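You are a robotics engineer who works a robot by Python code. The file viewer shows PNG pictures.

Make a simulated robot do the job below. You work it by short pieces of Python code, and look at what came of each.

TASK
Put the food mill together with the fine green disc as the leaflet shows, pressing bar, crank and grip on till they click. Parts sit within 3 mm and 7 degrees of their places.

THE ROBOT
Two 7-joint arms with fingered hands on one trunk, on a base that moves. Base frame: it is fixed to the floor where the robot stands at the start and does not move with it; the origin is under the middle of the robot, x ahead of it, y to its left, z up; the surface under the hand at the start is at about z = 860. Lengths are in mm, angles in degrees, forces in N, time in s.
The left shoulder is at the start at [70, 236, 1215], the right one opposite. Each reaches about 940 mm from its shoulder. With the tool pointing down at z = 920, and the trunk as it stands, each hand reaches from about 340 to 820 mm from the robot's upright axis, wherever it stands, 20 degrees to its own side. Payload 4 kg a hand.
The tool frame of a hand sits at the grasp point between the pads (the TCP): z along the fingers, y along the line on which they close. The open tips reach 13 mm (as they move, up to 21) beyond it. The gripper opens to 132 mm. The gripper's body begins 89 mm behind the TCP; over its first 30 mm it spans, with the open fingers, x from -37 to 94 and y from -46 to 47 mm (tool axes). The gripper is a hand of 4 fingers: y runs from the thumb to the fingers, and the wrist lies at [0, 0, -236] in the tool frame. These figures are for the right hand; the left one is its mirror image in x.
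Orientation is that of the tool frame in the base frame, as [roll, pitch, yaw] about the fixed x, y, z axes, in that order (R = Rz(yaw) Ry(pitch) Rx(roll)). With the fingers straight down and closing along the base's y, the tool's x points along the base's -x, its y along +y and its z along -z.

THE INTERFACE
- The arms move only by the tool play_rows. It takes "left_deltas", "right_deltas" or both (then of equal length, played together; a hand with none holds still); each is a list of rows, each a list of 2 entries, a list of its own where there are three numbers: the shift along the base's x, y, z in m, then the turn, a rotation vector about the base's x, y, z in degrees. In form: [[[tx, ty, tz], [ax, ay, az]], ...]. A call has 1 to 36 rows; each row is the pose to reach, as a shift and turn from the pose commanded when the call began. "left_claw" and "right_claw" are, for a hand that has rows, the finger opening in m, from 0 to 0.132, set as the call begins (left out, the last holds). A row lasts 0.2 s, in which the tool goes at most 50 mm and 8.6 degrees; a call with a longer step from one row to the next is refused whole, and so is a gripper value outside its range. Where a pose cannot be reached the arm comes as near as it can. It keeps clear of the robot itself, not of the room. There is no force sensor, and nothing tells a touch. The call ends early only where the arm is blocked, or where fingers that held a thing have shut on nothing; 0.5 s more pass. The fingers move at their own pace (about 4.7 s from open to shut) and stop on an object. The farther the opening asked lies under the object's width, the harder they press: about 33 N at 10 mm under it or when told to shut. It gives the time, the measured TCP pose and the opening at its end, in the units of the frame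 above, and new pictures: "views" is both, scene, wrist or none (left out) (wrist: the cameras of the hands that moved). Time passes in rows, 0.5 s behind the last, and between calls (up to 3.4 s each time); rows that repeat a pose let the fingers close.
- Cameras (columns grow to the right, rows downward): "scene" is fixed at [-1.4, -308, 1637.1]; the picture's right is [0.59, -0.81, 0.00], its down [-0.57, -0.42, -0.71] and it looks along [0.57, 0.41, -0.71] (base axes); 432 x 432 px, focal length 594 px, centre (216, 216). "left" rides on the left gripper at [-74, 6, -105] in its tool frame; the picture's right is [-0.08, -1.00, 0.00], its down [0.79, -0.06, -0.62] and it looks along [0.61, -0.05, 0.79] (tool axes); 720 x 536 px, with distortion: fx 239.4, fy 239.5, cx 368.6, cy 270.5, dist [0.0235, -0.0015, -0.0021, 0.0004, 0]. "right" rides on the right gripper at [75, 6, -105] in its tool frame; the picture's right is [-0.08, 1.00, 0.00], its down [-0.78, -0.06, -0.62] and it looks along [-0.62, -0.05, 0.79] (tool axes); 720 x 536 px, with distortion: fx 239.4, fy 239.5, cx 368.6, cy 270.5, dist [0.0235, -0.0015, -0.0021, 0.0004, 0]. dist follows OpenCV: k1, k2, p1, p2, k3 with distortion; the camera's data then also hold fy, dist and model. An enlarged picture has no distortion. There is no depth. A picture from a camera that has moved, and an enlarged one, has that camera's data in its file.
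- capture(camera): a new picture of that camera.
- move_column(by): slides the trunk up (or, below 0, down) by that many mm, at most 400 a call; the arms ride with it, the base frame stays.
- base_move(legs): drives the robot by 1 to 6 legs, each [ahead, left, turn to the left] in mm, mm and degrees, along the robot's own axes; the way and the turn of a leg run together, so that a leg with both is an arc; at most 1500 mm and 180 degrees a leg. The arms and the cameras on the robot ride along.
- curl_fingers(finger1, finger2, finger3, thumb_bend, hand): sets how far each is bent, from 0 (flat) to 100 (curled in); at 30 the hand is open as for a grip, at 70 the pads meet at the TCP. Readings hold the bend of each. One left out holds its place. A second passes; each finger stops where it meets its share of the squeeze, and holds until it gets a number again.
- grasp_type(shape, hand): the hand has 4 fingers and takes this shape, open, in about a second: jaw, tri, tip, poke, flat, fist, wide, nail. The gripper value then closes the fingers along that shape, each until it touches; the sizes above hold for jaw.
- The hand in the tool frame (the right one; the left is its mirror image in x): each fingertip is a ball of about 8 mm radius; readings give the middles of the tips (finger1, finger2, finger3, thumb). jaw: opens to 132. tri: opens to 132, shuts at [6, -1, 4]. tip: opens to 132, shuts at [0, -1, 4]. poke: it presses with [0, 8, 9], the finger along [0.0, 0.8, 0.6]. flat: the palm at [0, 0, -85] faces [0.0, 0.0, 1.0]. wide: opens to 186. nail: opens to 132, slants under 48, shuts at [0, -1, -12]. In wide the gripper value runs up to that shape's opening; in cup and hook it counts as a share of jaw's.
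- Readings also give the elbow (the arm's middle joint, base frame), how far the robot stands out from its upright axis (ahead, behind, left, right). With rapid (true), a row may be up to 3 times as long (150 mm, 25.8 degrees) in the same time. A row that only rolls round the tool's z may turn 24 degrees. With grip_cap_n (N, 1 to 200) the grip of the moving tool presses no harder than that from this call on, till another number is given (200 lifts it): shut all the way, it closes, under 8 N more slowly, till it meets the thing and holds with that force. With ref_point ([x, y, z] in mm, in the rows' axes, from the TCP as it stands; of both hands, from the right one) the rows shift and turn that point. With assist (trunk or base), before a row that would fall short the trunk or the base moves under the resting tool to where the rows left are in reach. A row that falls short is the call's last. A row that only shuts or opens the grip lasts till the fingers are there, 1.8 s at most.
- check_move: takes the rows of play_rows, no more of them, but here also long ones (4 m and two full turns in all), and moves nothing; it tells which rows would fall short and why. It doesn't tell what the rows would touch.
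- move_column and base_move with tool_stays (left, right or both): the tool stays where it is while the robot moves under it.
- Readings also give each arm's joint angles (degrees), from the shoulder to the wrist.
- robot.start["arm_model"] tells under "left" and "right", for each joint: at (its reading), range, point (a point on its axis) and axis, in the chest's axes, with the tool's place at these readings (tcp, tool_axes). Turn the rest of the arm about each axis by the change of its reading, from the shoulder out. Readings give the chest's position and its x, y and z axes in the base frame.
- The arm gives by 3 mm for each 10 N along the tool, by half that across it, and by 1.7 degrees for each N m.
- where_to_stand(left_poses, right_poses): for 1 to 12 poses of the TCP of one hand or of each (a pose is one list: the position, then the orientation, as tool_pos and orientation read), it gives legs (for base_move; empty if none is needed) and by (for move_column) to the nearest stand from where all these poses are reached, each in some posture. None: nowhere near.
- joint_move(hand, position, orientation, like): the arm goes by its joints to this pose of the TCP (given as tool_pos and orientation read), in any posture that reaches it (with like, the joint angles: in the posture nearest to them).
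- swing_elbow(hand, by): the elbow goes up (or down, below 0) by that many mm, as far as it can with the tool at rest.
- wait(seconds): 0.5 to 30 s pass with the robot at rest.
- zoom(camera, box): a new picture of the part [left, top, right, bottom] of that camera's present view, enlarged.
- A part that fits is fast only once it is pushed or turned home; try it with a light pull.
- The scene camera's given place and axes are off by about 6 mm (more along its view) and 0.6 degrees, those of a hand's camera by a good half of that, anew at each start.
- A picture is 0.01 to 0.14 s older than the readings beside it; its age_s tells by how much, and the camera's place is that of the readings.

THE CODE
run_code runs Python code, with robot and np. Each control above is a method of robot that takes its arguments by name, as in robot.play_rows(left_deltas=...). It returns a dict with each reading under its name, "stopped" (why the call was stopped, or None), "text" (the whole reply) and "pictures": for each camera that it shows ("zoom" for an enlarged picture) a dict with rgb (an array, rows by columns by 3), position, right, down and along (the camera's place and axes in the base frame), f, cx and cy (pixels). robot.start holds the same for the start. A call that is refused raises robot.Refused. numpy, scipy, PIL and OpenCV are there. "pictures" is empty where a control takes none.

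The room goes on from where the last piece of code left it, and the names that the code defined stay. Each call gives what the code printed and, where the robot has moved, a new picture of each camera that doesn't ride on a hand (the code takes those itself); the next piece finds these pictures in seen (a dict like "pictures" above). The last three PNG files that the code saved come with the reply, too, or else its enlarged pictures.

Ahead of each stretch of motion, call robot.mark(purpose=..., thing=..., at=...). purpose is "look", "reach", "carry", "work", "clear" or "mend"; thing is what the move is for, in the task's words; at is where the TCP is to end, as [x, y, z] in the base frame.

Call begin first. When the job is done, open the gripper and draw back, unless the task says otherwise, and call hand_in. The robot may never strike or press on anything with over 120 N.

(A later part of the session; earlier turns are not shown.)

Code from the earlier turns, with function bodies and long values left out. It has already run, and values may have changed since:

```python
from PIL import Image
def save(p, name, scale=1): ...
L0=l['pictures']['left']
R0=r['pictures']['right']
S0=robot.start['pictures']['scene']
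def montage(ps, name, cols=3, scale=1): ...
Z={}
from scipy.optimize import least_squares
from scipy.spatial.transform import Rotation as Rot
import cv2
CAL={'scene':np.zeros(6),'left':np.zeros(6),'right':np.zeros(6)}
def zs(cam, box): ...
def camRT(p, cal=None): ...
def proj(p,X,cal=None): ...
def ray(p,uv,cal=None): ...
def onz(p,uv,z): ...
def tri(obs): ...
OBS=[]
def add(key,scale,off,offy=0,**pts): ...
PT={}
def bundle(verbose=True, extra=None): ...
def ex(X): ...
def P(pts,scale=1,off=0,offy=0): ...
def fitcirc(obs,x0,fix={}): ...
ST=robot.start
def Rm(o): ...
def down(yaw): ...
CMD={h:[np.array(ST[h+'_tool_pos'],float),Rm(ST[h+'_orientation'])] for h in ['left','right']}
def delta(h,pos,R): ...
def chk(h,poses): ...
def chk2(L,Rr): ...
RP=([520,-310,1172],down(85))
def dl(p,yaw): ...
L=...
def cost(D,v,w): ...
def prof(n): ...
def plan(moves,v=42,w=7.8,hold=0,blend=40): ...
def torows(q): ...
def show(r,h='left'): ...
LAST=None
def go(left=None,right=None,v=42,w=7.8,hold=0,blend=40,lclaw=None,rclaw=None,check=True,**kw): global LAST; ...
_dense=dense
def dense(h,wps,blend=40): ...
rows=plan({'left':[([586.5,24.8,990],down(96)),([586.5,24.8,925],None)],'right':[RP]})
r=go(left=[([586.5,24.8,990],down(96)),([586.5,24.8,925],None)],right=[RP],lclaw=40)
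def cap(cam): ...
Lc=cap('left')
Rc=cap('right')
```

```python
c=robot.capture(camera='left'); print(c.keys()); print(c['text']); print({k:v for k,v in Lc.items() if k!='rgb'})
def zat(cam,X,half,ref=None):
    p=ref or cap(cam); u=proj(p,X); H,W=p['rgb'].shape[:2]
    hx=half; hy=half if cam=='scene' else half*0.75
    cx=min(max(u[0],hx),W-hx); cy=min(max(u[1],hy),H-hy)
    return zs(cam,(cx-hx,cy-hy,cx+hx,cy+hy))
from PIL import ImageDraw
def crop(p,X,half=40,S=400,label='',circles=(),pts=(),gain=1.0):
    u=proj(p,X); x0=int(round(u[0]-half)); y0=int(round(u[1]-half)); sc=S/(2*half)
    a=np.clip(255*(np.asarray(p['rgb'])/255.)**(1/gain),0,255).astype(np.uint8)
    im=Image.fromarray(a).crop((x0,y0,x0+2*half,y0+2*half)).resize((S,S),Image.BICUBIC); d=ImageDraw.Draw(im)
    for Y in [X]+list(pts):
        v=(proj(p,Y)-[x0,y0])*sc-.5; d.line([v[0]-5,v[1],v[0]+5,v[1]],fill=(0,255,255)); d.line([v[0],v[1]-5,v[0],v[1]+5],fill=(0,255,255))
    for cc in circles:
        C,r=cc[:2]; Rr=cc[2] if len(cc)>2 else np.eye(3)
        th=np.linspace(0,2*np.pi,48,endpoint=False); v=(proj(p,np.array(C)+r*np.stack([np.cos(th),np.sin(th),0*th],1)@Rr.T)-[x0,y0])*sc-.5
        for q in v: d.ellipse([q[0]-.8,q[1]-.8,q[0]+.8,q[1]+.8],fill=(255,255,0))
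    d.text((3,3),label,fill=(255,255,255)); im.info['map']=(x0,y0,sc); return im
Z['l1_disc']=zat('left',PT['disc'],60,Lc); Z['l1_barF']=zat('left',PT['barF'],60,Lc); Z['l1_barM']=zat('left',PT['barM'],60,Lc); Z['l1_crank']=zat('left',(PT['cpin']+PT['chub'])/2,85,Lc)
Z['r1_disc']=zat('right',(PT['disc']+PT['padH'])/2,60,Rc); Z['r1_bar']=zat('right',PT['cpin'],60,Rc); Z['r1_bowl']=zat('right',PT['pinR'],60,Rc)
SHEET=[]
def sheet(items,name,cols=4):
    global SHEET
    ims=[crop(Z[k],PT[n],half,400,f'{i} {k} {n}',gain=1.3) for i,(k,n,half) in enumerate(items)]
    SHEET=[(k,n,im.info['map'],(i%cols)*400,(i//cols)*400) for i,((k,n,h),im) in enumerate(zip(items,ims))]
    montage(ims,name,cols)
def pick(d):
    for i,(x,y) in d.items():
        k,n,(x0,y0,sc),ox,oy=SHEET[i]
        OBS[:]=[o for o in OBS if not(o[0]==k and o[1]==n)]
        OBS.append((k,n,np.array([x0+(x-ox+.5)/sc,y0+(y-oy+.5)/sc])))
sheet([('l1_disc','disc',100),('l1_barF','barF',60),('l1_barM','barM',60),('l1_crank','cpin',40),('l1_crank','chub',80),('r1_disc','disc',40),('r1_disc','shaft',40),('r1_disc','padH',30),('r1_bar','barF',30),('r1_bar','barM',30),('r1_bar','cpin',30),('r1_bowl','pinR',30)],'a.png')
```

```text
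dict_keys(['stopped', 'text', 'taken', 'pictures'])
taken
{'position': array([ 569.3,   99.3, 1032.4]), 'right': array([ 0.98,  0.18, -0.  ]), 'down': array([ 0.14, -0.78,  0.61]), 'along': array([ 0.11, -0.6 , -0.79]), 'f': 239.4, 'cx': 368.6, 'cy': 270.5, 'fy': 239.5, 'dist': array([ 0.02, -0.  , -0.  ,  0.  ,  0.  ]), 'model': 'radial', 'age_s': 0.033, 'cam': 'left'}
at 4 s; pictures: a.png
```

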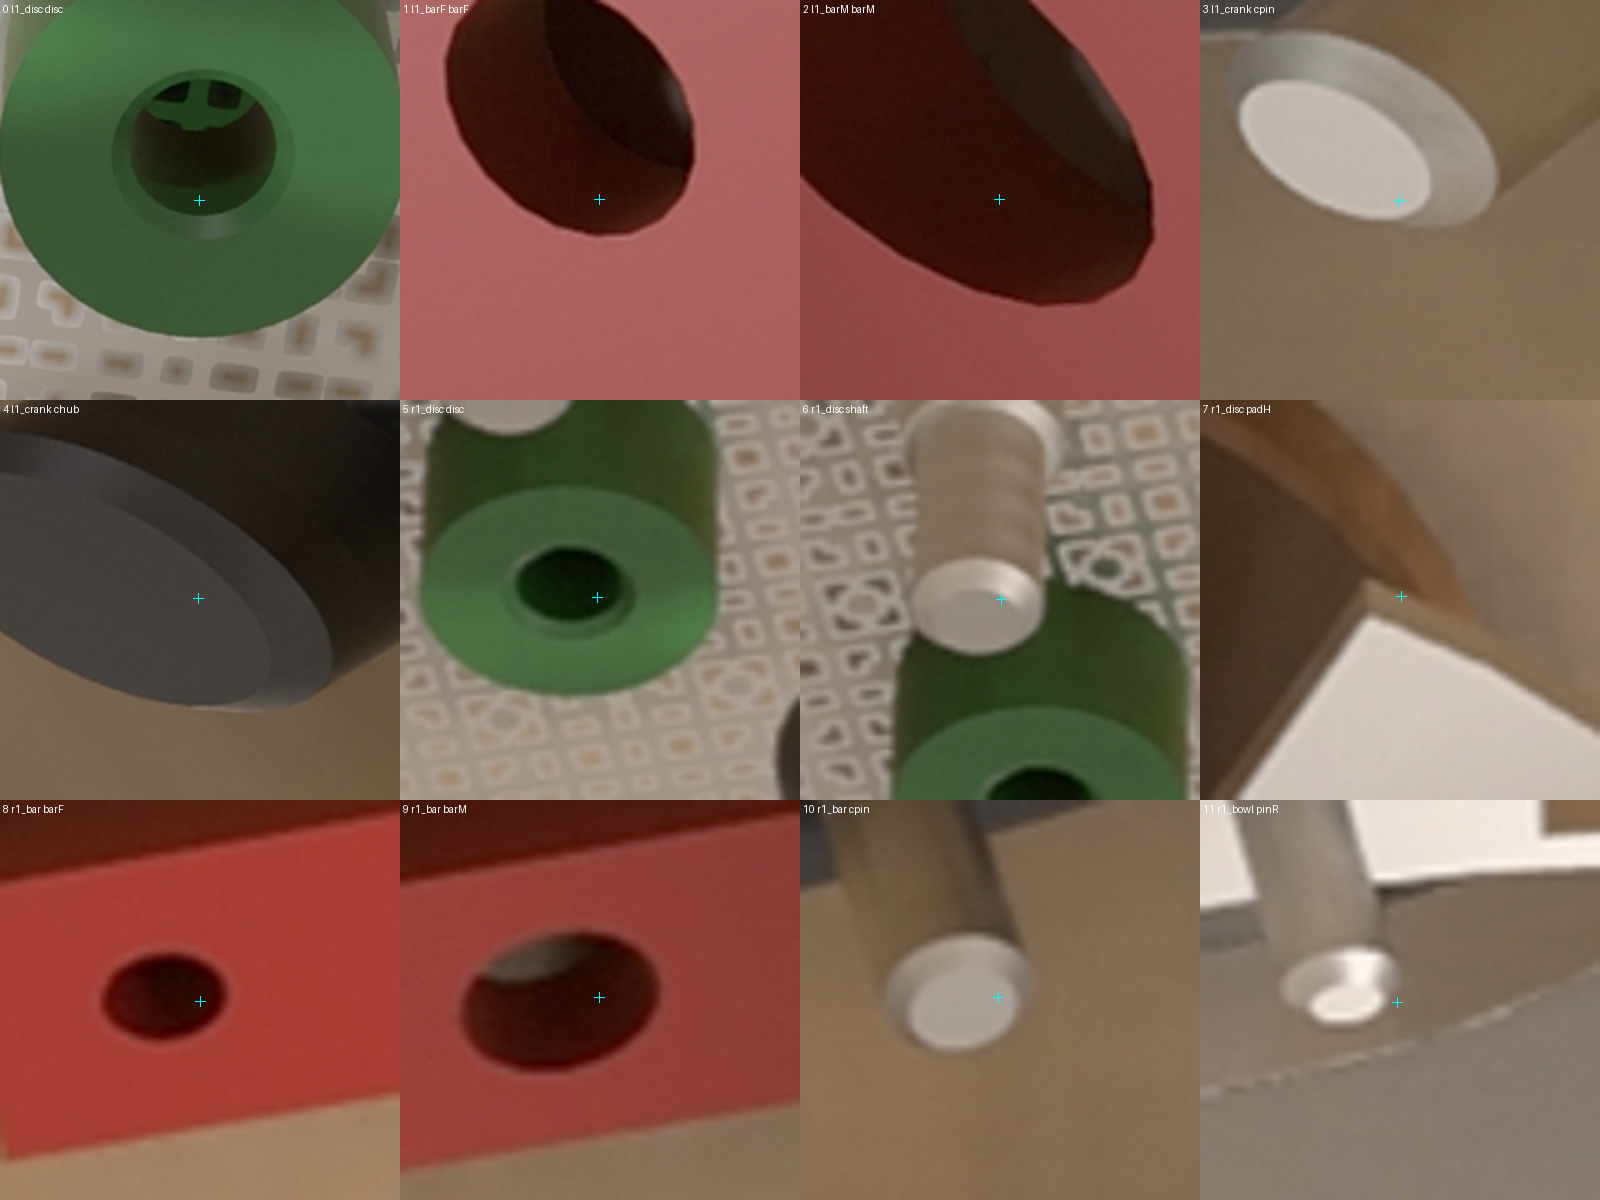

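```python
pick({0:(203,155),1:(570,104),3:(1336,149),5:(569,591),6:(978,621),7:(1369,614),8:(165,996),9:(560,1002),10:(964,1008),11:(1346,1003)})
def nomRT(p): return camRT(p,{p['cam']:np.zeros(6)})
MOUNT={}
for h,p in [('left',L0),('right',R0)]:
    R,t=nomRT(p); Rt=Rm(ST[h+'_orientation']).as_matrix(); MOUNT[h]=(Rt.T@R,Rt.T@(t-ST[h+'_tool_pos'])); print(MOUNT[h])
def toolpose(p):
    R,t=nomRT(p); Rm_,tm=MOUNT[p['cam']]; Rt=R@Rm_.T; return t-Rt@tm,Rt
tp,Rt=toolpose(Lc); print(tp,Rot.from_matrix(Rt).as_euler('xyz',degrees=True))
tp,Rt=toolpose(Rc); print(tp,Rot.from_matrix(Rt).as_euler('xyz',degrees=True))
print(r['text'])
sheet([('l1_barM','barM',130),('l1_crank','chub',160),('l1_barF','bc1',60),('l1_barF','bc2',60),('r1_bar','chub',50),('r1_bar','barN',40),('l_bar','chub',40),('s_crank','chub',60)],'a.png')
```

```text
(array([[-0.08,  0.79,  0.61],
       [-1.  , -0.06, -0.05],
       [ 0.  , -0.62,  0.79]]), array([ -74.02,    7.4 , -104.33]))
(array([[-0.08, -0.79, -0.61],
       [ 1.  , -0.06, -0.05],
       [-0.  , -0.62,  0.79]]), array([  74.38,    6.62, -104.68]))
[583.71  26.67 927.82] [179.72   0.16 -84.12]
[ 518.97 -310.14 1173.41] [-179.86    0.29  -95.3 ]
time: 4.5
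left_tool_pos: [583.3, 26.0, 928.8]
left_orientation: [179.8, 0.2, -84.2]
left_finger_gap: 39.8
left_shape: jaw
left_bend: [58.0, 58.0, 58.0, 58.0]
left_fingertips: [[-23.2, 27.9, 5.2], [-0.5, 27.5, 4.9], [23.1, 28.0, 4.6], [0.1, -28.8, 2.9]]
left_joint angles: [109.3, 5.9, -117.0, 78.2, -69.5, 23.7, -12.1]
left_elbow: [405.2, 242.4, 1316.9]
right_tool_pos: [518.8, -310.7, 1172.4]
right_orientation: [179.9, 0.3, -95.3]
right_finger_gap: 132.2
right_shape: jaw
right_bend: [30.0, 30.0, 30.0, 30.0]
right_fingertips: [[23.6, 74.0, 5.2], [0.0, 74.0, 5.2], [-22.8, 73.6, 4.4], [0.5, -74.4, 3.8]]
right_joint angles: [155.3, 30.5, -146.5, 95.2, -74.5, 50.5, -40.9]
right_elbow: [223.5, -392.8, 1486.9]
left joints allow a turn about the tool's z of: [180.0, -190.0]
right joints allow a turn about the tool's z of: [210.0, -130.0]
trunk travel left (down, up): [-694.0, 246.0]
robot x, y, heading: [1.0, -5.4, 0.2]
stands out: [653.0, 288.0, 320.0, 481.0]
chest position: [3.6, -1.6, 1214.4]
chest axes: [[1.0, 0.0, -0.0036], [0.0, 1.0, 0.0009], [0.0036, -0.0009, 1.0]]
at 4 s; pictures: a.png
```

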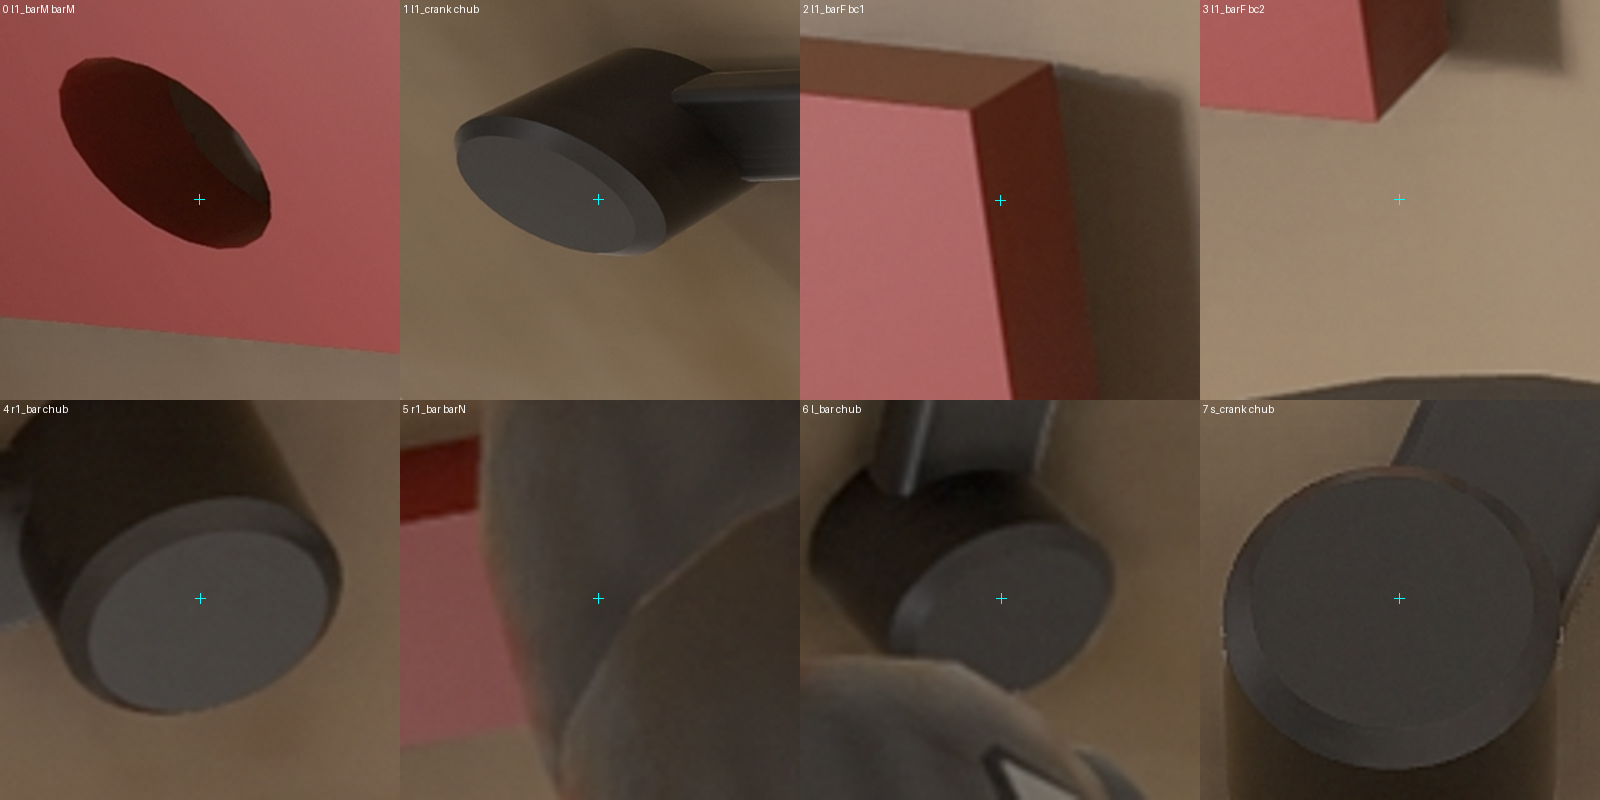

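```python
pick({0:(165,153),1:(546,194),2:(971,111),3:(1377,122),4:(208,621),6:(1012,617),7:(1393,602)})
print(Lc['position'],Z['l1_disc']['position'],cap('left')['position'])
VIEW={}
def vkey(p): return (p['cam'],)+tuple(np.round(p['position'],1))
def camRT(p, cal=None, view=None):
    c=(cal or CAL)[p['cam']]
    R=np.array([p['right'],p['down'],p['along']],float).T
    U,_,Vt=np.linalg.svd(R); R=U@Vt
    if view is None and cal is None: view=VIEW
    if view is not None and vkey(p) in view: c=c+view[vkey(p)]
    t=np.array(p['position'],float)+R@c[:3]
    return R@Rot.from_rotvec(np.radians(c[3:])).as_matrix(), t
def bundle(verbose=True, extra=None, vs=(.5,.1)):
    names=sorted({n for k,n,uv in OBS if sum(1 for o in OBS if o[1]==n)>=2})
    X0=np.array([tri([(Z[k],uv) for k,m,uv in OBS if m==n])[0] for n in names])
    cams=['scene','left','right']
    obs=[o for o in OBS if o[1] in names]
    vk=sorted({vkey(Z[o[0]]) for o in obs if Z[o[0]]['cam']!='scene'}); nv=len(vk); m=18+6*nv
    sig=np.array([4,4,7,.4,.4,.4]+[2.2,2.2,3,.22,.22,.22]*2+([vs[0]]*3+[vs[1]]*3)*nv)
    rep={vkey(Z[o[0]]):Z[o[0]] for o in obs}; ks=list(rep); ik=np.array([ks.index(vkey(Z[o[0]])) for o in obs]); ip=np.array([names.index(o[1]) for o in obs])
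    D=np.array([[(uv[0]-Z[k]['cx'])/Z[k]['f'],(uv[1]-Z[k]['cy'])/Z[k]['f'],1] for k,n,uv in obs]); D/=np.linalg.norm(D,axis=1,keepdims=True)
    def res(v):
        cal={c:v[6*i:6*i+6] for i,c in enumerate(cams)}; XX=v[m:].reshape(-1,3)
        view={k:v[18+6*i:24+6*i] for i,k in enumerate(vk)}
        RT=[camRT(rep[k],cal,view) for k in ks]; Rs=np.array([a for a,b in RT])[ik]; ts=np.array([b for a,b in RT])[ik]
        Y=np.einsum('ni,nij->nj',XX[ip]-ts,Rs)
        r=[v[:m]/sig,((Y-D*(Y*D).sum(1,keepdims=True))/0.2).ravel()]
        if extra: r.append(np.array(extra(dict(zip(names,XX)))))
        return np.concatenate(r)
    s=least_squares(res,np.concatenate([np.concatenate([CAL[c] for c in cams]),np.zeros(6*nv),X0.ravel()]),loss='soft_l1',f_scale=3)
    for i,c in enumerate(cams): CAL[c]=s.x[6*i:6*i+6]
    VIEW.update({k:s.x[18+6*i:24+6*i] for i,k in enumerate(vk)})
    cov=np.linalg.inv(s.jac.T@s.jac); sd=np.sqrt(np.diag(cov))
    PT.update(dict(zip(names,s.x[m:].reshape(-1,3))))
    rr=np.linalg.norm(s.fun[m:m+3*len(obs)].reshape(-1,3),axis=1)*.2
    if verbose:
        print('cost',s.cost)
        for i,c in enumerate(cams): print(c,CAL[c],'+-',sd[6*i:6*i+6])
        for k in vk: print(k[0],np.array(k[1:]),VIEW[k])
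        for j,n in enumerate(names): print(n,PT[n],'+-',sd[m+3*j:m+3+3*j],'res',[round(float(e),2) for o,e in zip(obs,rr) if o[1]==n])
bundle(extra=ex,vs=(.02,.005))
bundle(extra=ex)
```

```text
[ 569.3   99.3 1032.4] [ 569.3   99.3 1032.4] [ 569.3   99.3 1032.4]
cost 43.919220129840795
scene [-1.33 -1.23  7.86 -0.05 -0.22 -0.16] +- [1.28 1.81 1.49 0.09 0.08 0.06]
left [-1.98  2.78  0.56  0.52  0.26 -0.07] +- [0.32 1.15 1.45 0.07 0.04 0.04]
right [ 0.5  -1.44  0.48 -0.24 -0.06 -0.38] +- [0.61 1.17 1.46 0.05 0.08 0.06]
left [ 569.3   99.3 1032.4] [ 0.  0.  0. -0.  0. -0.]
left [ 575.6  258.5 1273.9] [-0. -0. -0.  0. -0.  0.]
right [ 459.1 -136.7 1277.3] [-0.  0. -0.  0. -0.  0.]
right [ 505.2 -384.1 1277.7] [ 0. -0.  0. -0.  0. -0.]
barF [499.92  42.8  868.91] +- [0.24 0.21 1.83] res [0.2, 0.22, 0.08, 0.16, 0.17]
barM [404.38  34.28 868.86] +- [0.28 0.24 1.82] res [0.04, 0.21, 0.11, 0.06]
barN [308.66  25.74 868.91] +- [0.37 0.32 1.83] res [0.06, 0.06]
bc1 [510.8   55.85 868.61] +- [0.24 0.21 1.83] res [0.26, 0.45, 0.05, 0.2]
bc2 [512.87  31.98 868.89] +- [0.23 0.21 1.83] res [0.05, 0.16, 0.17, 0.06]
bc3 [295.72  36.19 868.81] +- [0.39 0.32 1.83] res [0.04, 0.05]
bc4 [297.91  12.7  868.98] +- [0.38 0.33 1.83] res [0.12, 0.14]
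chub [355.47 -46.39 882.62] +- [0.3  0.26 1.83] res [0.22, 0.3, 0.6, 0.11]
cpin [423.43 -30.16 888.66] +- [0.25 0.23 1.82] res [0.1, 0.17, 0.04, 0.16, 0.16]
disc [585.82  25.5  877.76] +- [0.21 0.19 1.83] res [0.35, 0.3, 0.63, 0.11, 0.35]
padH [ 534.22 -133.65  909.22] +- [0.19 0.21 1.82] res [0.26, 0.16, 0.39, 0.06]
padL [ 585.7  -141.5   879.58] +- [0.23 0.22 1.84] res [0.21, 0.19, 0.41]
pinL [387.43 296.27 999.81] +- [0.37 0.3  1.84] res [0.11, 0.09]
pinR [407.77 106.1  999.86] +- [0.29 0.24 1.83] res [0.13, 0.11, 0.06]
shaft [566.62 -93.01 976.68] +- [0.19 0.22 1.82] res [0.33, 0.27, 0.48, 0.2]
tabR1 [422.51  96.02 985.52] +- [0.28 0.24 1.83] res [0.1, 0.09]
tabR2 [395.74  93.21 986.02] +- [0.31 0.25 1.83] res [0.11, 0.11]
cost 39.734464196138156
scene [-2.58 -1.05  7.24 -0.03 -0.14 -0.08] +- [1.67 1.9  2.13 0.1  0.1  0.09]
left [-2.05  2.46  0.19  0.42  0.2   0.04] +- [0.64 1.25 1.54 0.11 0.11 0.1 ]
right [ 0.64 -1.59  0.28 -0.22 -0.1  -0.26] +- [0.85 1.28 1.61 0.1  0.11 0.11]
left [ 569.3   99.3 1032.4] [ 0.01  0.17  0.07 -0.    0.04 -0.  ]
left [ 575.6  258.5 1273.9] [-0.11 -0.05 -0.07  0.08 -0.    0.01]
right [ 459.1 -136.7 1277.3] [-0.02  0.18 -0.34  0.02 -0.08  0.02]
right [ 505.2 -384.1 1277.7] [ 0.05 -0.26  0.35 -0.07  0.05 -0.07]
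barF [499.87  42.9  868.94] +- [0.59 0.59 1.97] res [0.19, 0.22, 0.02, 0.16, 0.13]
barM [404.26  34.54 868.87] +- [0.71 0.68 1.97] res [0.04, 0.2, 0.07, 0.11]
barN [308.46  26.2  868.92] +- [0.86 0.8  1.97] res [0.05, 0.06]
bc1 [510.82  55.94 868.63] +- [0.59 0.59 1.97] res [0.28, 0.44, 0.07, 0.21]
bc2 [512.83  32.04 868.92] +- [0.58 0.59 1.97] res [0.06, 0.17, 0.21, 0.05]
bc3 [295.53  36.68 868.82] +- [0.89 0.82 1.97] res [0.05, 0.05]
bc4 [297.67  13.17 868.99] +- [0.88 0.82 1.97] res [0.12, 0.14]
chub [355.19 -46.09 882.61] +- [0.78 0.75 1.96] res [0.22, 0.23, 0.54, 0.12]
cpin [423.19 -29.94 888.7 ] +- [0.68 0.67 1.94] res [0.13, 0.15, 0.15, 0.18, 0.08]
disc [585.78  25.4  877.81] +- [0.53 0.55 1.97] res [0.35, 0.3, 0.59, 0.13, 0.21]
padH [ 533.83 -133.76  909.29] +- [0.59 0.67 1.93] res [0.28, 0.17, 0.28, 0.06]
padL [ 585.27 -141.76  879.62] +- [0.61 0.69 1.97] res [0.17, 0.15, 0.32]
pinL [387.9  296.81 999.82] +- [0.85 0.83 1.92] res [0.09, 0.07]
pinR [407.78 106.41 999.87] +- [0.69 0.63 1.91] res [0.12, 0.1, 0.04]
shaft [566.36 -93.19 976.72] +- [0.52 0.58 1.89] res [0.32, 0.25, 0.5, 0.19]
tabR1 [422.55  96.32 985.54] +- [0.67 0.62 1.9 ] res [0.11, 0.11]
tabR2 [395.76  93.56 986.04] +- [0.71 0.65 1.9 ] res [0.1, 0.09]
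at 4 s; pictures: none, as the robot has not moved
```

```python
MOUNT['left']=(MOUNT['left'][0],np.array([-74.5,6,-105.])); MOUNT['right']=(MOUNT['right'][0],np.array([74.5,6,-105.]))
np.set_printoptions(precision=4); print(MOUNT['left'][0]); print(MOUNT['right'][0]); 
print(Rm(r['left_orientation']).as_matrix().T@nomRT(Lc)[0]); print(Rm(r['right_orientation']).as_matrix().T@nomRT(Rc)[0]); np.set_printoptions(precision=2)
tp,Rt=toolpose(Lc); print(tp, toolpose(L0)[0], toolpose(R0)[0], toolpose(Rc)[0])
sheet([('s_disc','disc',50),('l_disc','disc',70),('r_disc','disc',45),('s_pad','shaft',25),('l_pad','shaft',30),('r_disc','shaft',20),('s_bowl','pinL',12),('s_bowl','pinR',12),('l_bowl','pinL',16),('l_bowl','pinR',16),('l_bar','bc1',16),('s_bar','bc1',16)],'a.png')
Z['l1_tips']=zat('left',tp+Rt@[-5,0,5],100,Lc)
def sph(p,C,rad):
    R,t=camRT(p); d=C-t; D=np.linalg.norm(d); d/=D
    a=np.cross(d,[0,1,0.3]); a/=np.linalg.norm(a); b=np.cross(d,a)
    return (C-d*rad*rad/D, rad*np.sqrt(1-(rad/D)**2), np.array([a,b,d]).T)
p=Z['l1_tips']; tips=[[-23,27.8,5],[0,27.8,5],[23,27.8,5],[0,-28.8,3.5]]
crop(p,tp+Rt@[-5,0,5],330,1200,circles=[sph(p,tp+Rt@np.array(q),8 if i<3 else 9) for i,q in enumerate(tips)],gain=1.5).save('b.png')
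```

```text
[[-0.077   0.7854  0.6141]
 [-0.997  -0.0607 -0.0474]
 [ 0.0001 -0.616   0.7878]]
[[-0.0775 -0.785  -0.6146]
 [ 0.997  -0.0628 -0.0455]
 [-0.0029 -0.6163  0.7875]]
[[-0.0783  0.785   0.6146]
 [-0.9969 -0.0626 -0.0471]
 [ 0.0015 -0.6164  0.7875]]
[[-0.0776 -0.7851 -0.6145]
 [ 0.997  -0.0602 -0.0488]
 [ 0.0013 -0.6164  0.7874]]
[582.36  26.05 927.16] [ 500.92  252.5  1169.03] [ 533.42 -142.88 1172.18] [ 518.36 -309.97 1173.1 ]
at 4 s; pictures: a.png, b.png
```

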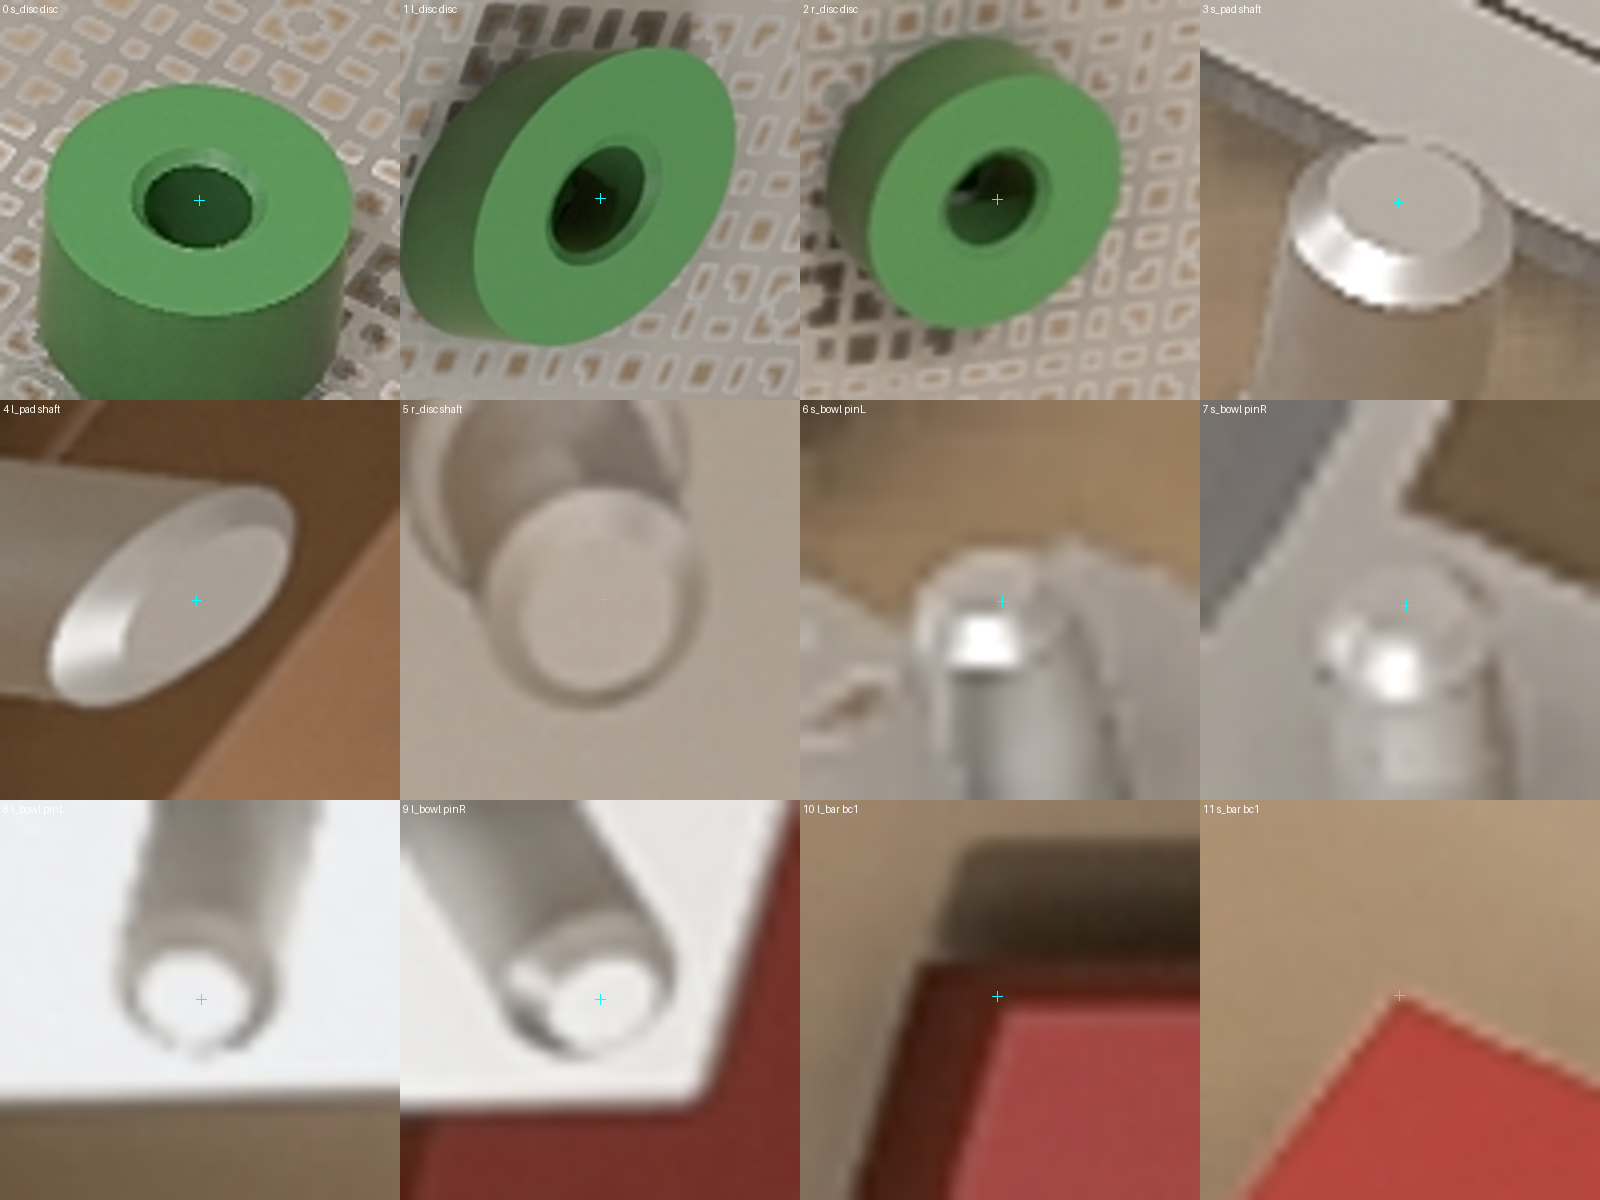

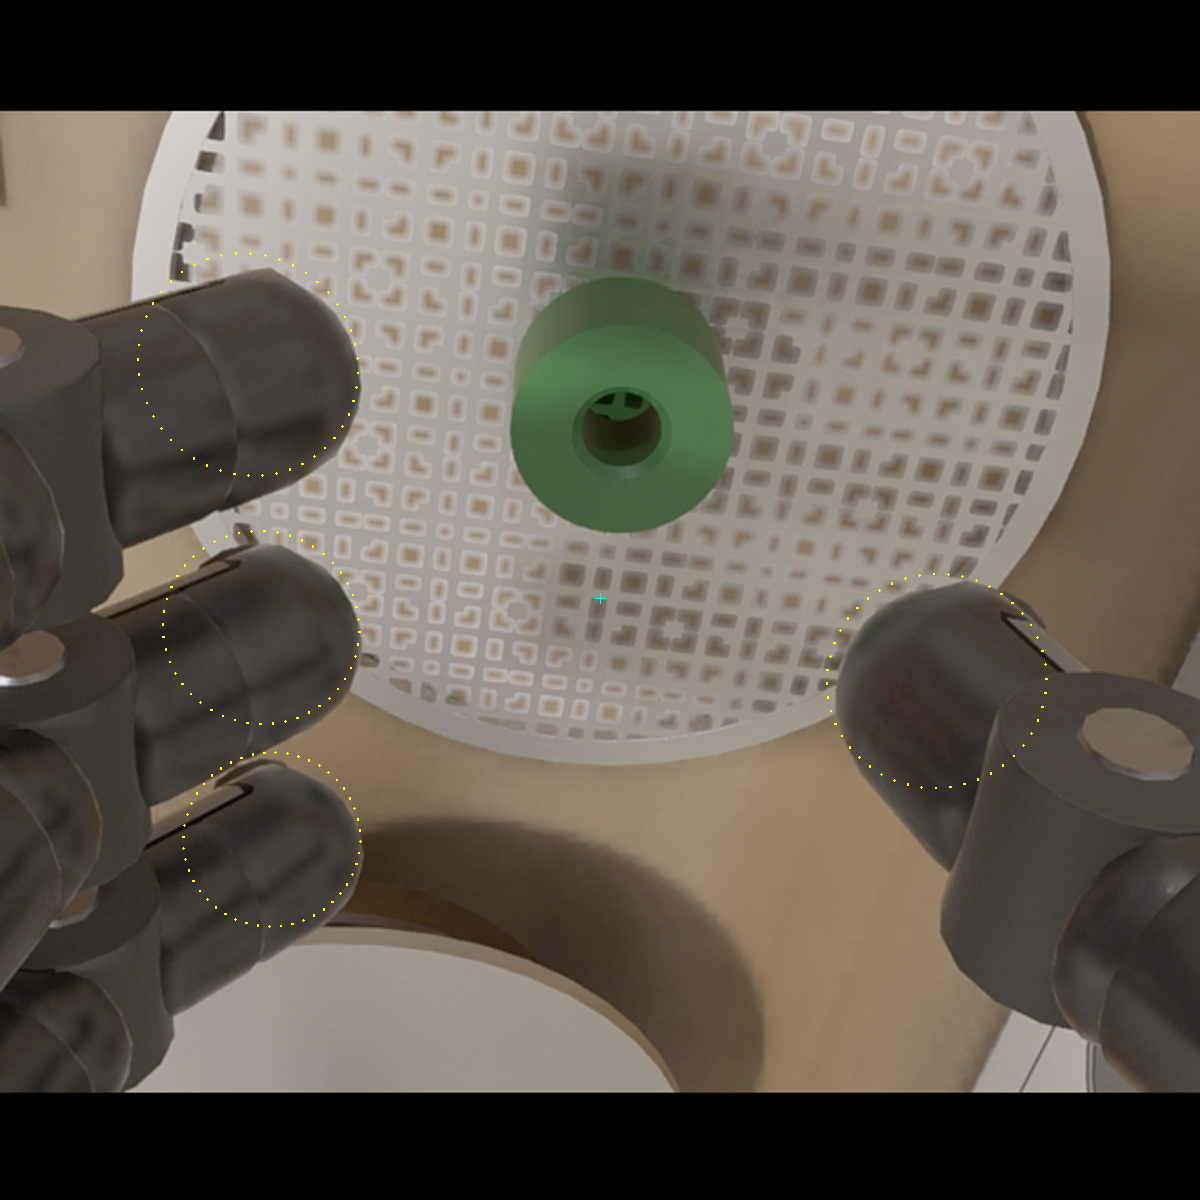

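```python
pick({0:(199,200),1:(604,199),2:(996,201),3:(1405,199),4:(205,600),5:(599,616),6:(1000,595),7:(1415,605),8:(195,997),9:(604,1001),10:(1003,1010),11:(1398,993)})
bundle(extra=ex,vs=(.2,.04),verbose=False)
print(CAL,PT['disc'],PT['pinL'],PT['pinR'])
A=(MOUNT['left'][0]+Rm(r['left_orientation']).as_matrix().T@nomRT(Lc)[0])/2; U,_,Vt=np.linalg.svd(A)
Ml=np.array([[-0.0776,0.7851,0.6145],[-0.997,-0.0613,-0.0475],[0,-0.6163,0.7875]]);U,_,Vt=np.linalg.svd(Ml)
MOUNT['left']=(U@Vt,MOUNT['left'][1])
def ray(p,uv,cal=None):
    R,t=camRT(p,cal); uv=np.asarray(uv,float)
    if p.get('dist') is not None:
        K=np.array([[p['f'],0,p['cx']],[0,p['fy'],p['cy']],[0,0,1]])
        xy=cv2.undistortPoints(uv.reshape(-1,1,2),K,np.array(p['dist'])).reshape(uv.shape)
    else: xy=(uv-[p['cx'],p['cy']])/p['f']
    d=np.concatenate([xy,np.ones(uv.shape[:-1]+(1,))],-1)@R.T
    return t,d/np.linalg.norm(d,axis=-1,keepdims=True)
def intool(p,uv,axis,val):
    t,d=ray(p,uv); tp,Rt=toolpose(p); t=(t-tp)@Rt; d=d@Rt
    return t+d*((val-t[axis])/d[...,axis])[...,None]
print(intool(Lc,P([(412,307),(382,310),(318,366),(265,375)],1.5),0,-32.5))
print(intool(Lc,P([(683,398),(712,405),(783,470),(832,490)],1.5),0,-11))
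print(toolpose(Lc))
```

```text
{'scene': array([-1.8 , -2.31,  6.6 , -0.13, -0.2 , -0.19]), 'left': array([-2.45,  2.54,  0.3 ,  0.43,  0.29, -0.06]), 'right': array([-0.37, -1.98,  0.46, -0.25,  0.04, -0.34])} [585.61  25.32 877.48] [387.18 296.89 999.72] [407.5  106.04 999.78]
[[-32.5   40.97 -17.15]
 [-32.5   47.3  -20.38]
 [-32.5   49.37 -47.27]
 [-32.5   56.39 -51.35]]
[[-11.   -36.51 -19.2 ]
 [-11.   -44.44 -21.86]
 [-11.   -52.79 -46.78]
 [-11.   -61.36 -52.24]]
(array([582.32,  26.1 , 927.13]), array([[ 0.1 , -0.99, -0.01],
       [-0.99, -0.1 ,  0.  ],
       [-0.  ,  0.  , -1.  ]]))
at 4 s; pictures: none, as the robot has not moved
```

```python
ERR=np.zeros(3)
def now():
    global Lc,TP,RT,ERR
    Lc=cap('left'); TP,RT=toolpose(Lc); ERR=TP-CMD['left'][0]
    print('tool',TP,'err',ERR,'rot err',np.degrees((Rot.from_matrix(RT)*CMD['left'][1].inv()).as_rotvec())); return TP,RT
now()
tg=np.array([585.6,25.3,878.2])-ERR
r=go(left=[(tg+[0,0,25],None),(tg,None)],v=22)
now()
p=zat('left',TP+RT@[-5,0,5],100,Lc)
crop(p,PT['disc'],270,1080,circles=[(PT['disc'],12)],pts=[TP+RT@[0,0,TP[2]-877.5]],gain=1.4).save('a.png')
```

```text
tool [582.32  26.1  927.13] err [-4.18  1.3   2.13] rot err [ 0.16  0.29 -0.16]
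t 5.8 stopped None | left [586.2, 25.3, 878.3] [179.7, 0.3, -84.2] cmd [589.78  24.   876.07] gap 39.8 tips [[-23.2, 27.9, 5.2], [-0.5, 27.5, 4.9], [23.1, 28.0, 4.6], [0.1, -28.8, 2.9]] bend [58.0, 58.0, 58.0, 58.0] q [104.7, 4.6, -120.1, 76.1, -65.3, 21.0, -11.9]
tool [587.24  25.82 876.71] err [-2.54  1.82  0.64] rot err [ 0.23  0.39 -0.16]
at 6 s; pictures: scene, a.png
```

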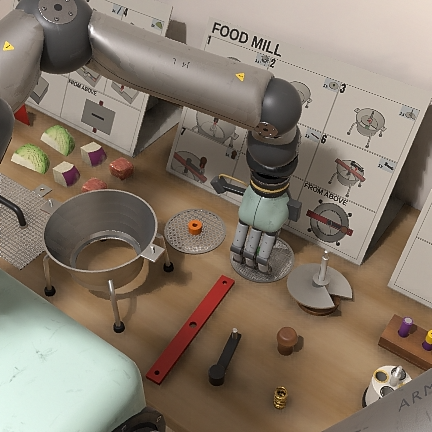

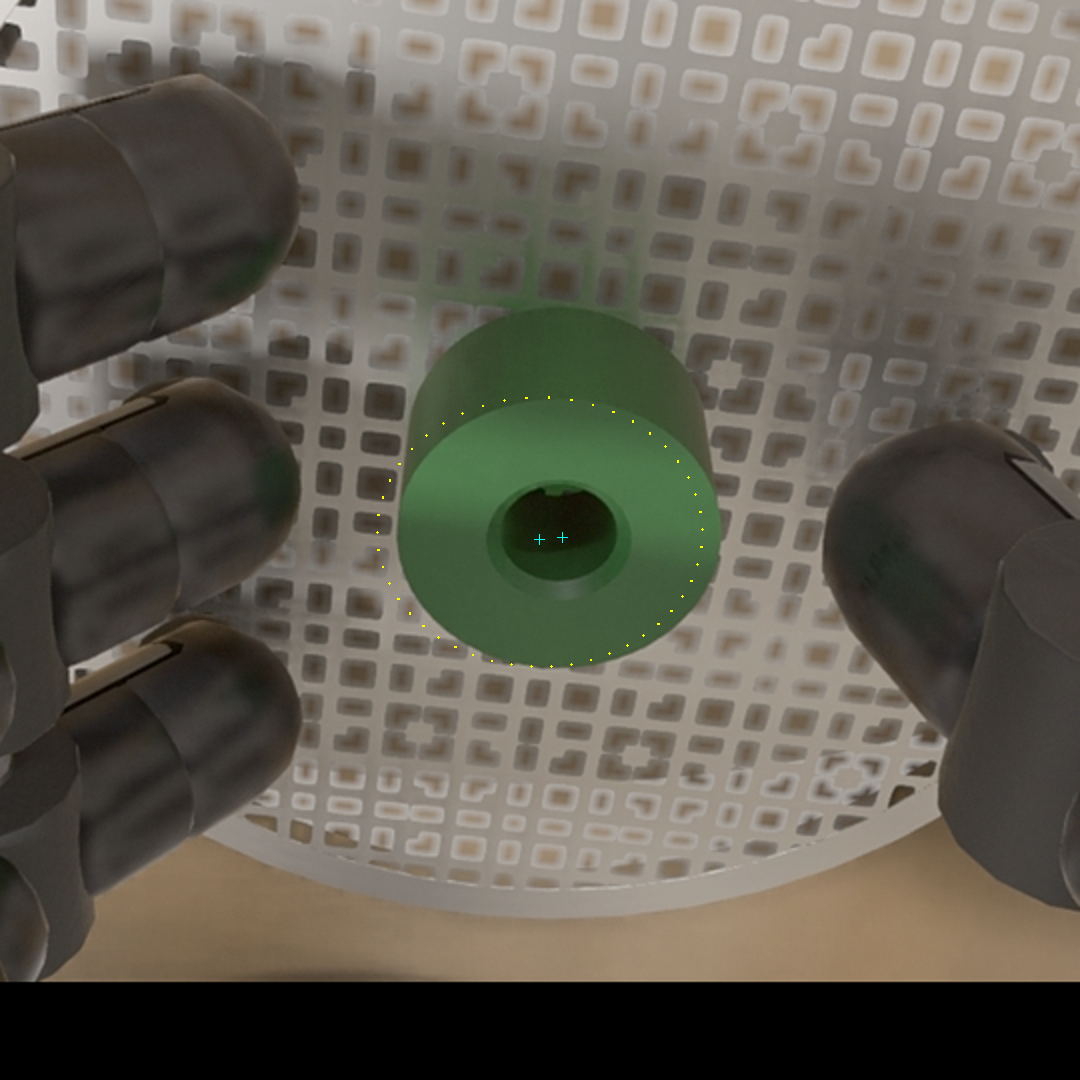

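```python
LOG=[]
def log(tag):
    LOG.append((tag,CMD['left'][0].copy(),np.array(LAST['left_tool_pos']),TP.copy()))
def grip(mm,n=1,**kw):
    global LAST
    r=robot.play_rows(left_deltas=[[[0,0,0],[0,0,0]]]*n,left_claw=mm/1000,**kw); LAST=r; show(r); return r
Z['l2_disc']=p
log('disc')
r=grip(12,grip_cap_n=20)
now(); log('disc')
p=zat('left',TP+RT@[-5,0,5],100,Lc); Z['l3_disc']=p
c=TP+RT@[0,0,0.3]
crop(p,c,270,1080,circles=[(c,12)],gain=1.4).save('a.png')
```

```text
t 7.1 stopped None | left [586.5, 23.5, 878.9] [179.7, 0.2, -84.1] cmd [589.78  24.   876.07] gap 18.3 tips [[-22.9, 7.0, 1.7], [-0.4, 21.5, 4.6], [23.2, 7.1, 1.9], [-0.4, -15.0, 2.2]] bend [71.0, 62.0, 71.0, 65.0] q [104.8, 4.6, -120.1, 76.0, -65.4, 21.2, -12.1]
tool [586.6   24.34 878.48] err [-3.18  0.33  2.41] rot err [ 0.08  0.49 -0.21]
at 7 s; pictures: scene, a.png
```

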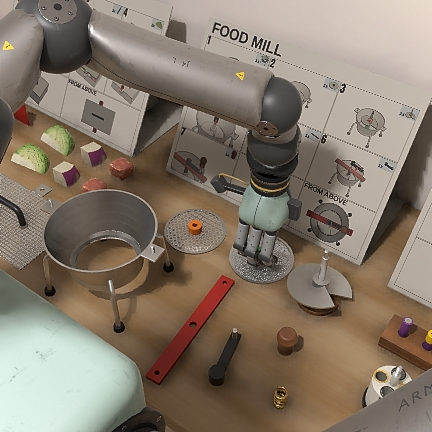

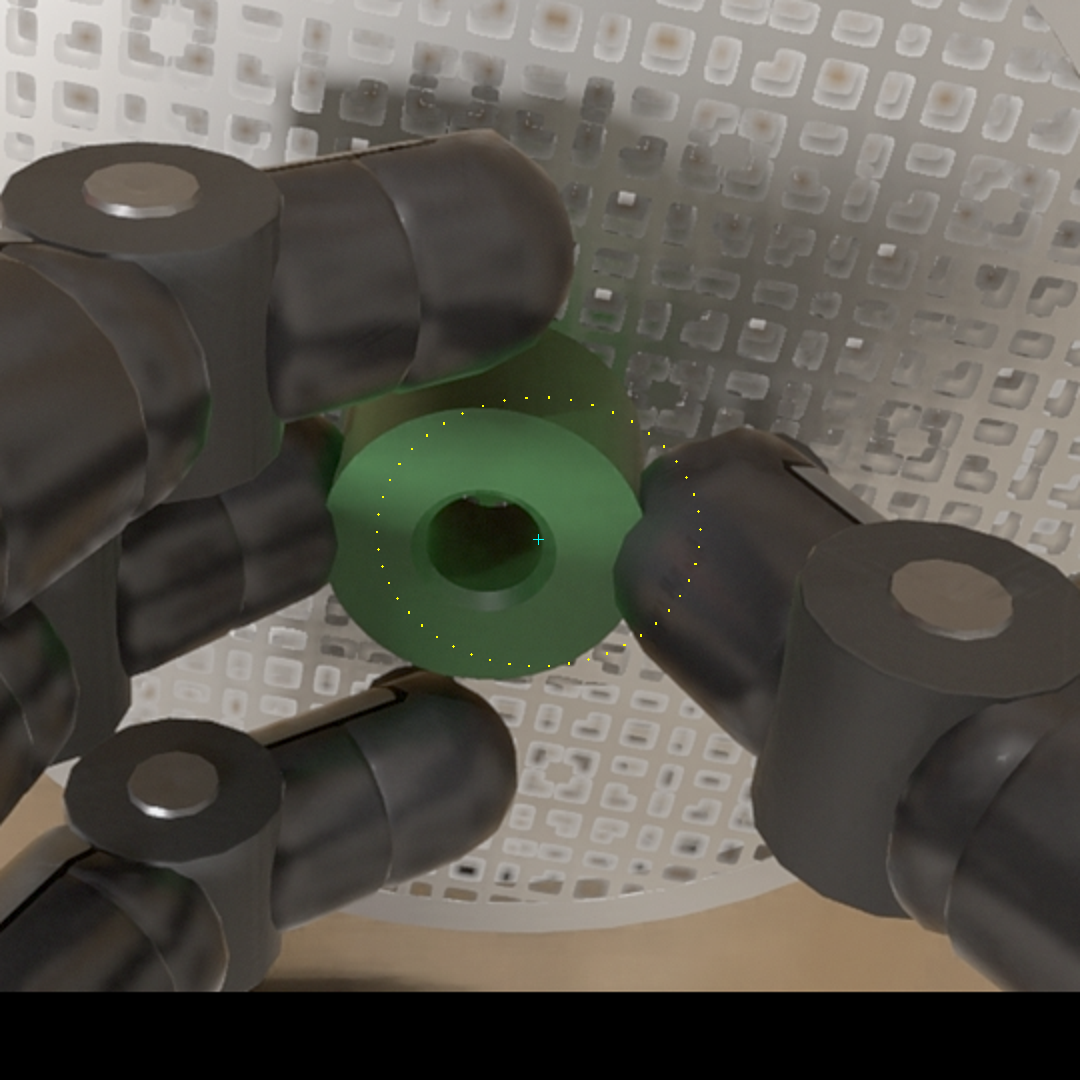

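```python
Sc=cap('scene')
a=zat('scene',[583,25,866],40,Sc); b=zat('right',[583,25,866],60); c=zat('left',[583,35,866],150,Lc)
save(a,'a.png',2); save(b,'b.png',1.5); save(c,'c.png',1.5)
```

```text
at 7 s; pictures: a.png, b.png, c.png
```

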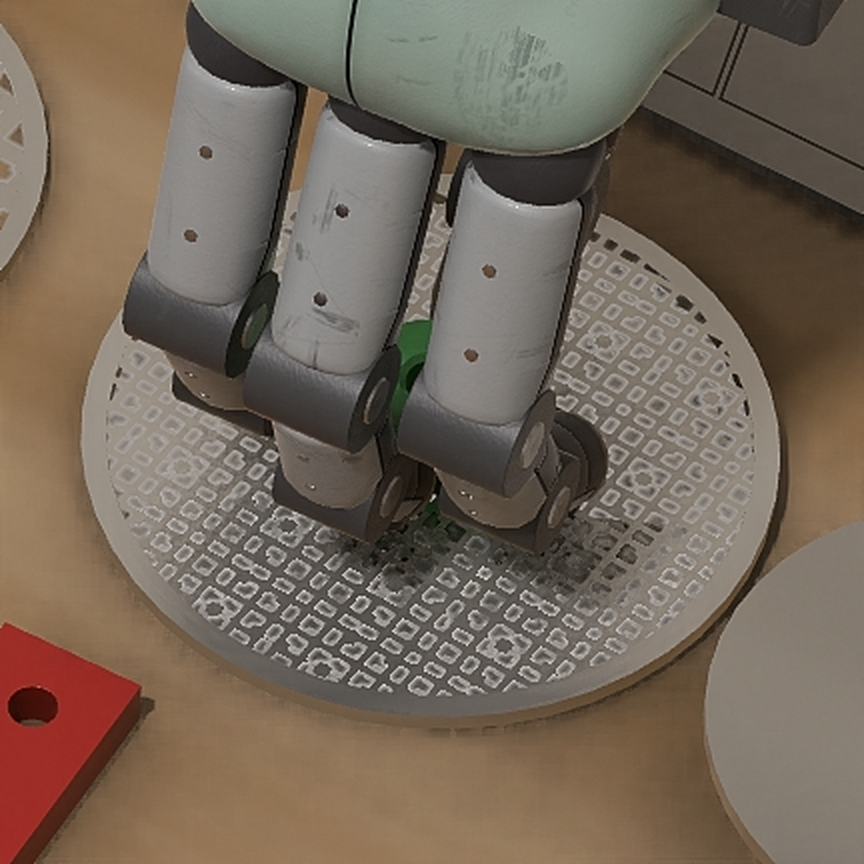

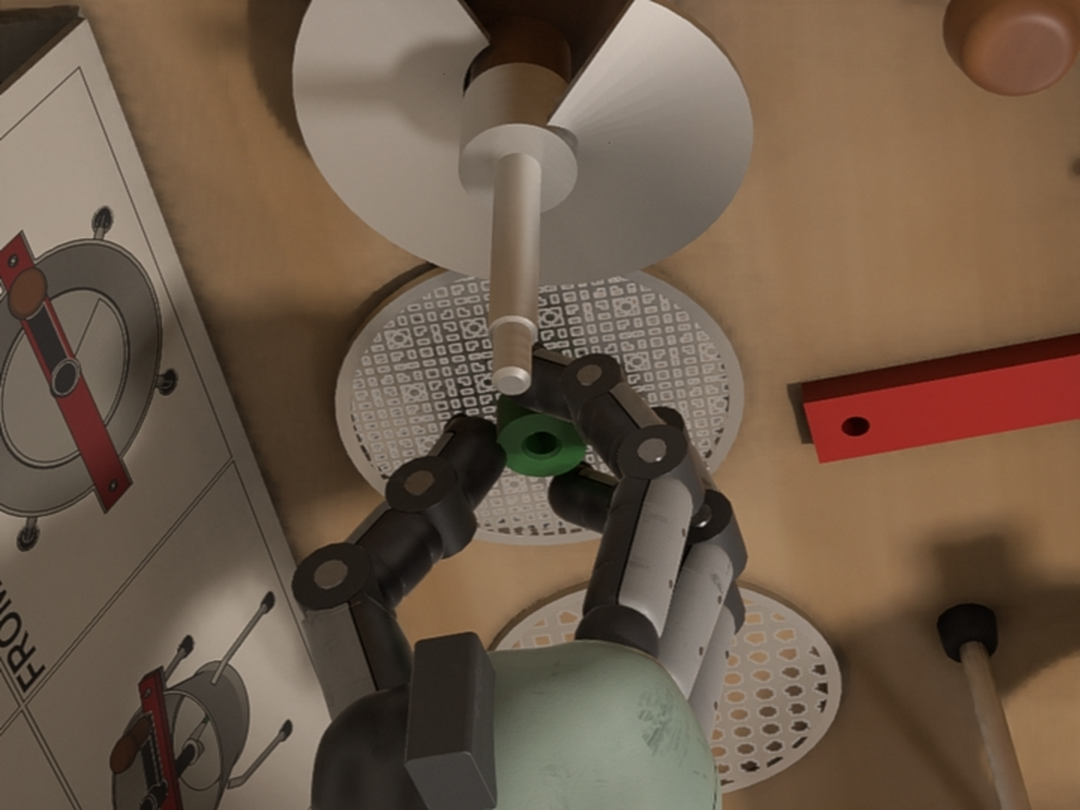

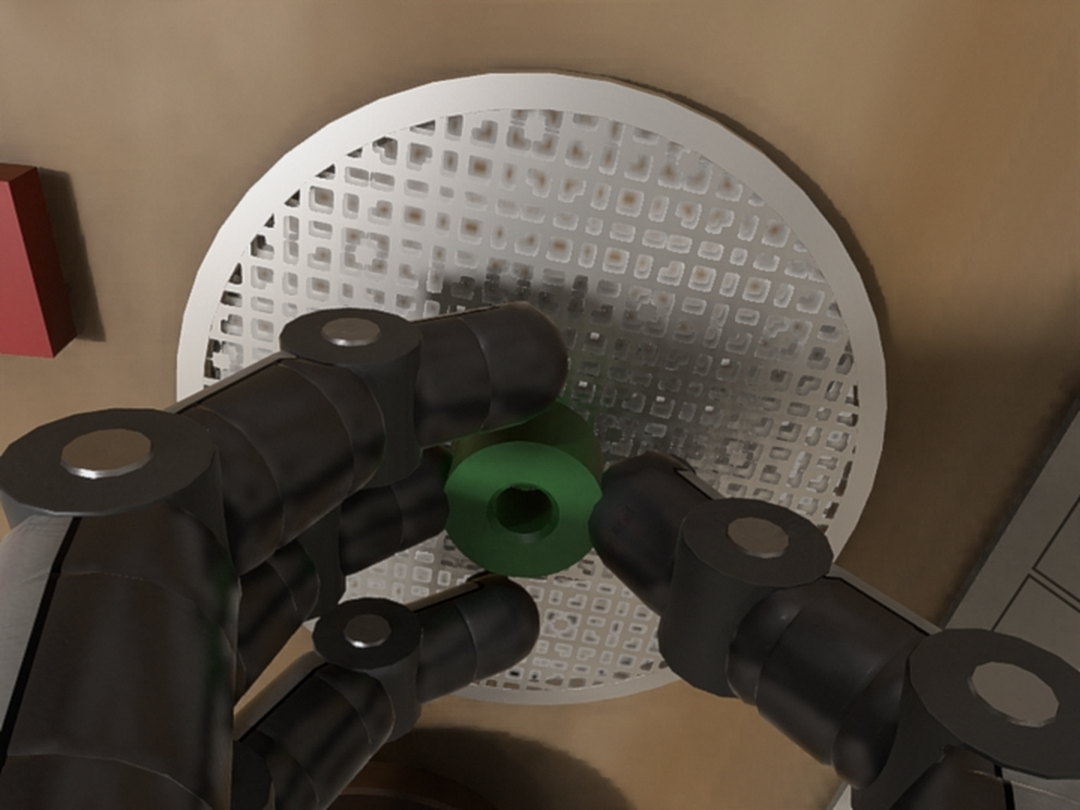

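```python
def fitaxis(obs,X0,fixn=None):
    # obs: (pic, uv array, offset along the axis, radius); radius 0 = the point itself
    def un(v):
        n=np.array([v[3],v[4],1.]) if fixn is None else np.array(fixn,float); return v[:3],n/np.linalg.norm(n)
    def res(v):
        X,n=un(v); out=[]
        for p,uv,h,rad in obs:
            t,d=ray(p,np.atleast_2d(uv)); 
            if h is None:
                w=np.cross(d,n); w/=np.linalg.norm(w,axis=1,keepdims=True); out.append(np.abs(w@(X-t))-rad); continue
            C=X+n*h
            if rad==0: out.append(np.cross(C-t,d).ravel()); continue
            Y=t+d*(((C-t)@n)/(d@n))[:,None]; out.append(np.linalg.norm(Y-C,axis=1)-rad)
        return np.concatenate(out+[v[3:]*0.1])
    s=least_squares(res,list(X0)+[0,0]); X,n=un(s.x)
    print('centre',X,'tilt x,y deg',np.degrees(n[:2]),'rms',round(float(np.std(s.fun)),2)); return X,n
X,n=fitaxis([(c,P([(177,385),(250,205),(530,72),(800,192),(886,410),(835,565),(560,705)],1.5),-14,55),(c,P([(523,510)],1.5),0,0)],[582,25,878])
print((X-TP)@RT, np.degrees(n@RT))
BOWL=(PT['pinL']+PT['pinR'])/2; print(BOWL)
robot.mark(purpose='carry',thing='fine green disc',at=[401,202,931])
c0=CMD['left'][0].copy()
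r=go(left=[(c0+[0,0,150],None,70),([403,201,1026],None)],v=34)
now(); log('over bowl')
save(Lc,'a.png',1.5)
```

```text
centre [582.76  23.43 879.23] tilt x,y deg [-2.53  0.5 ] rms 0.32
[ 0.52  3.92 -0.71] [ -0.89   2.94 -57.21]
[397.34 201.46 999.75]
t 11.2 stopped None | left [401.1, 201.7, 1027.0] [-180.0, 0.2, -84.0] cmd [ 403.  201. 1026.] gap 14.3 tips [[-22.7, 11.7, 3.7], [0.0, 18.8, 6.1], [22.9, 10.9, 3.5], [0.1, -17.4, 3.7]] bend [69.0, 63.0, 69.0, 65.0] q [135.7, 43.8, -119.1, 132.1, -72.1, 26.3, 0.1]
tool [ 402.03  202.27 1025.84] err [-0.97  1.27 -0.16] rot err [ 0.13 -0.03  0.02]
at 11 s; pictures: scene, a.png
```

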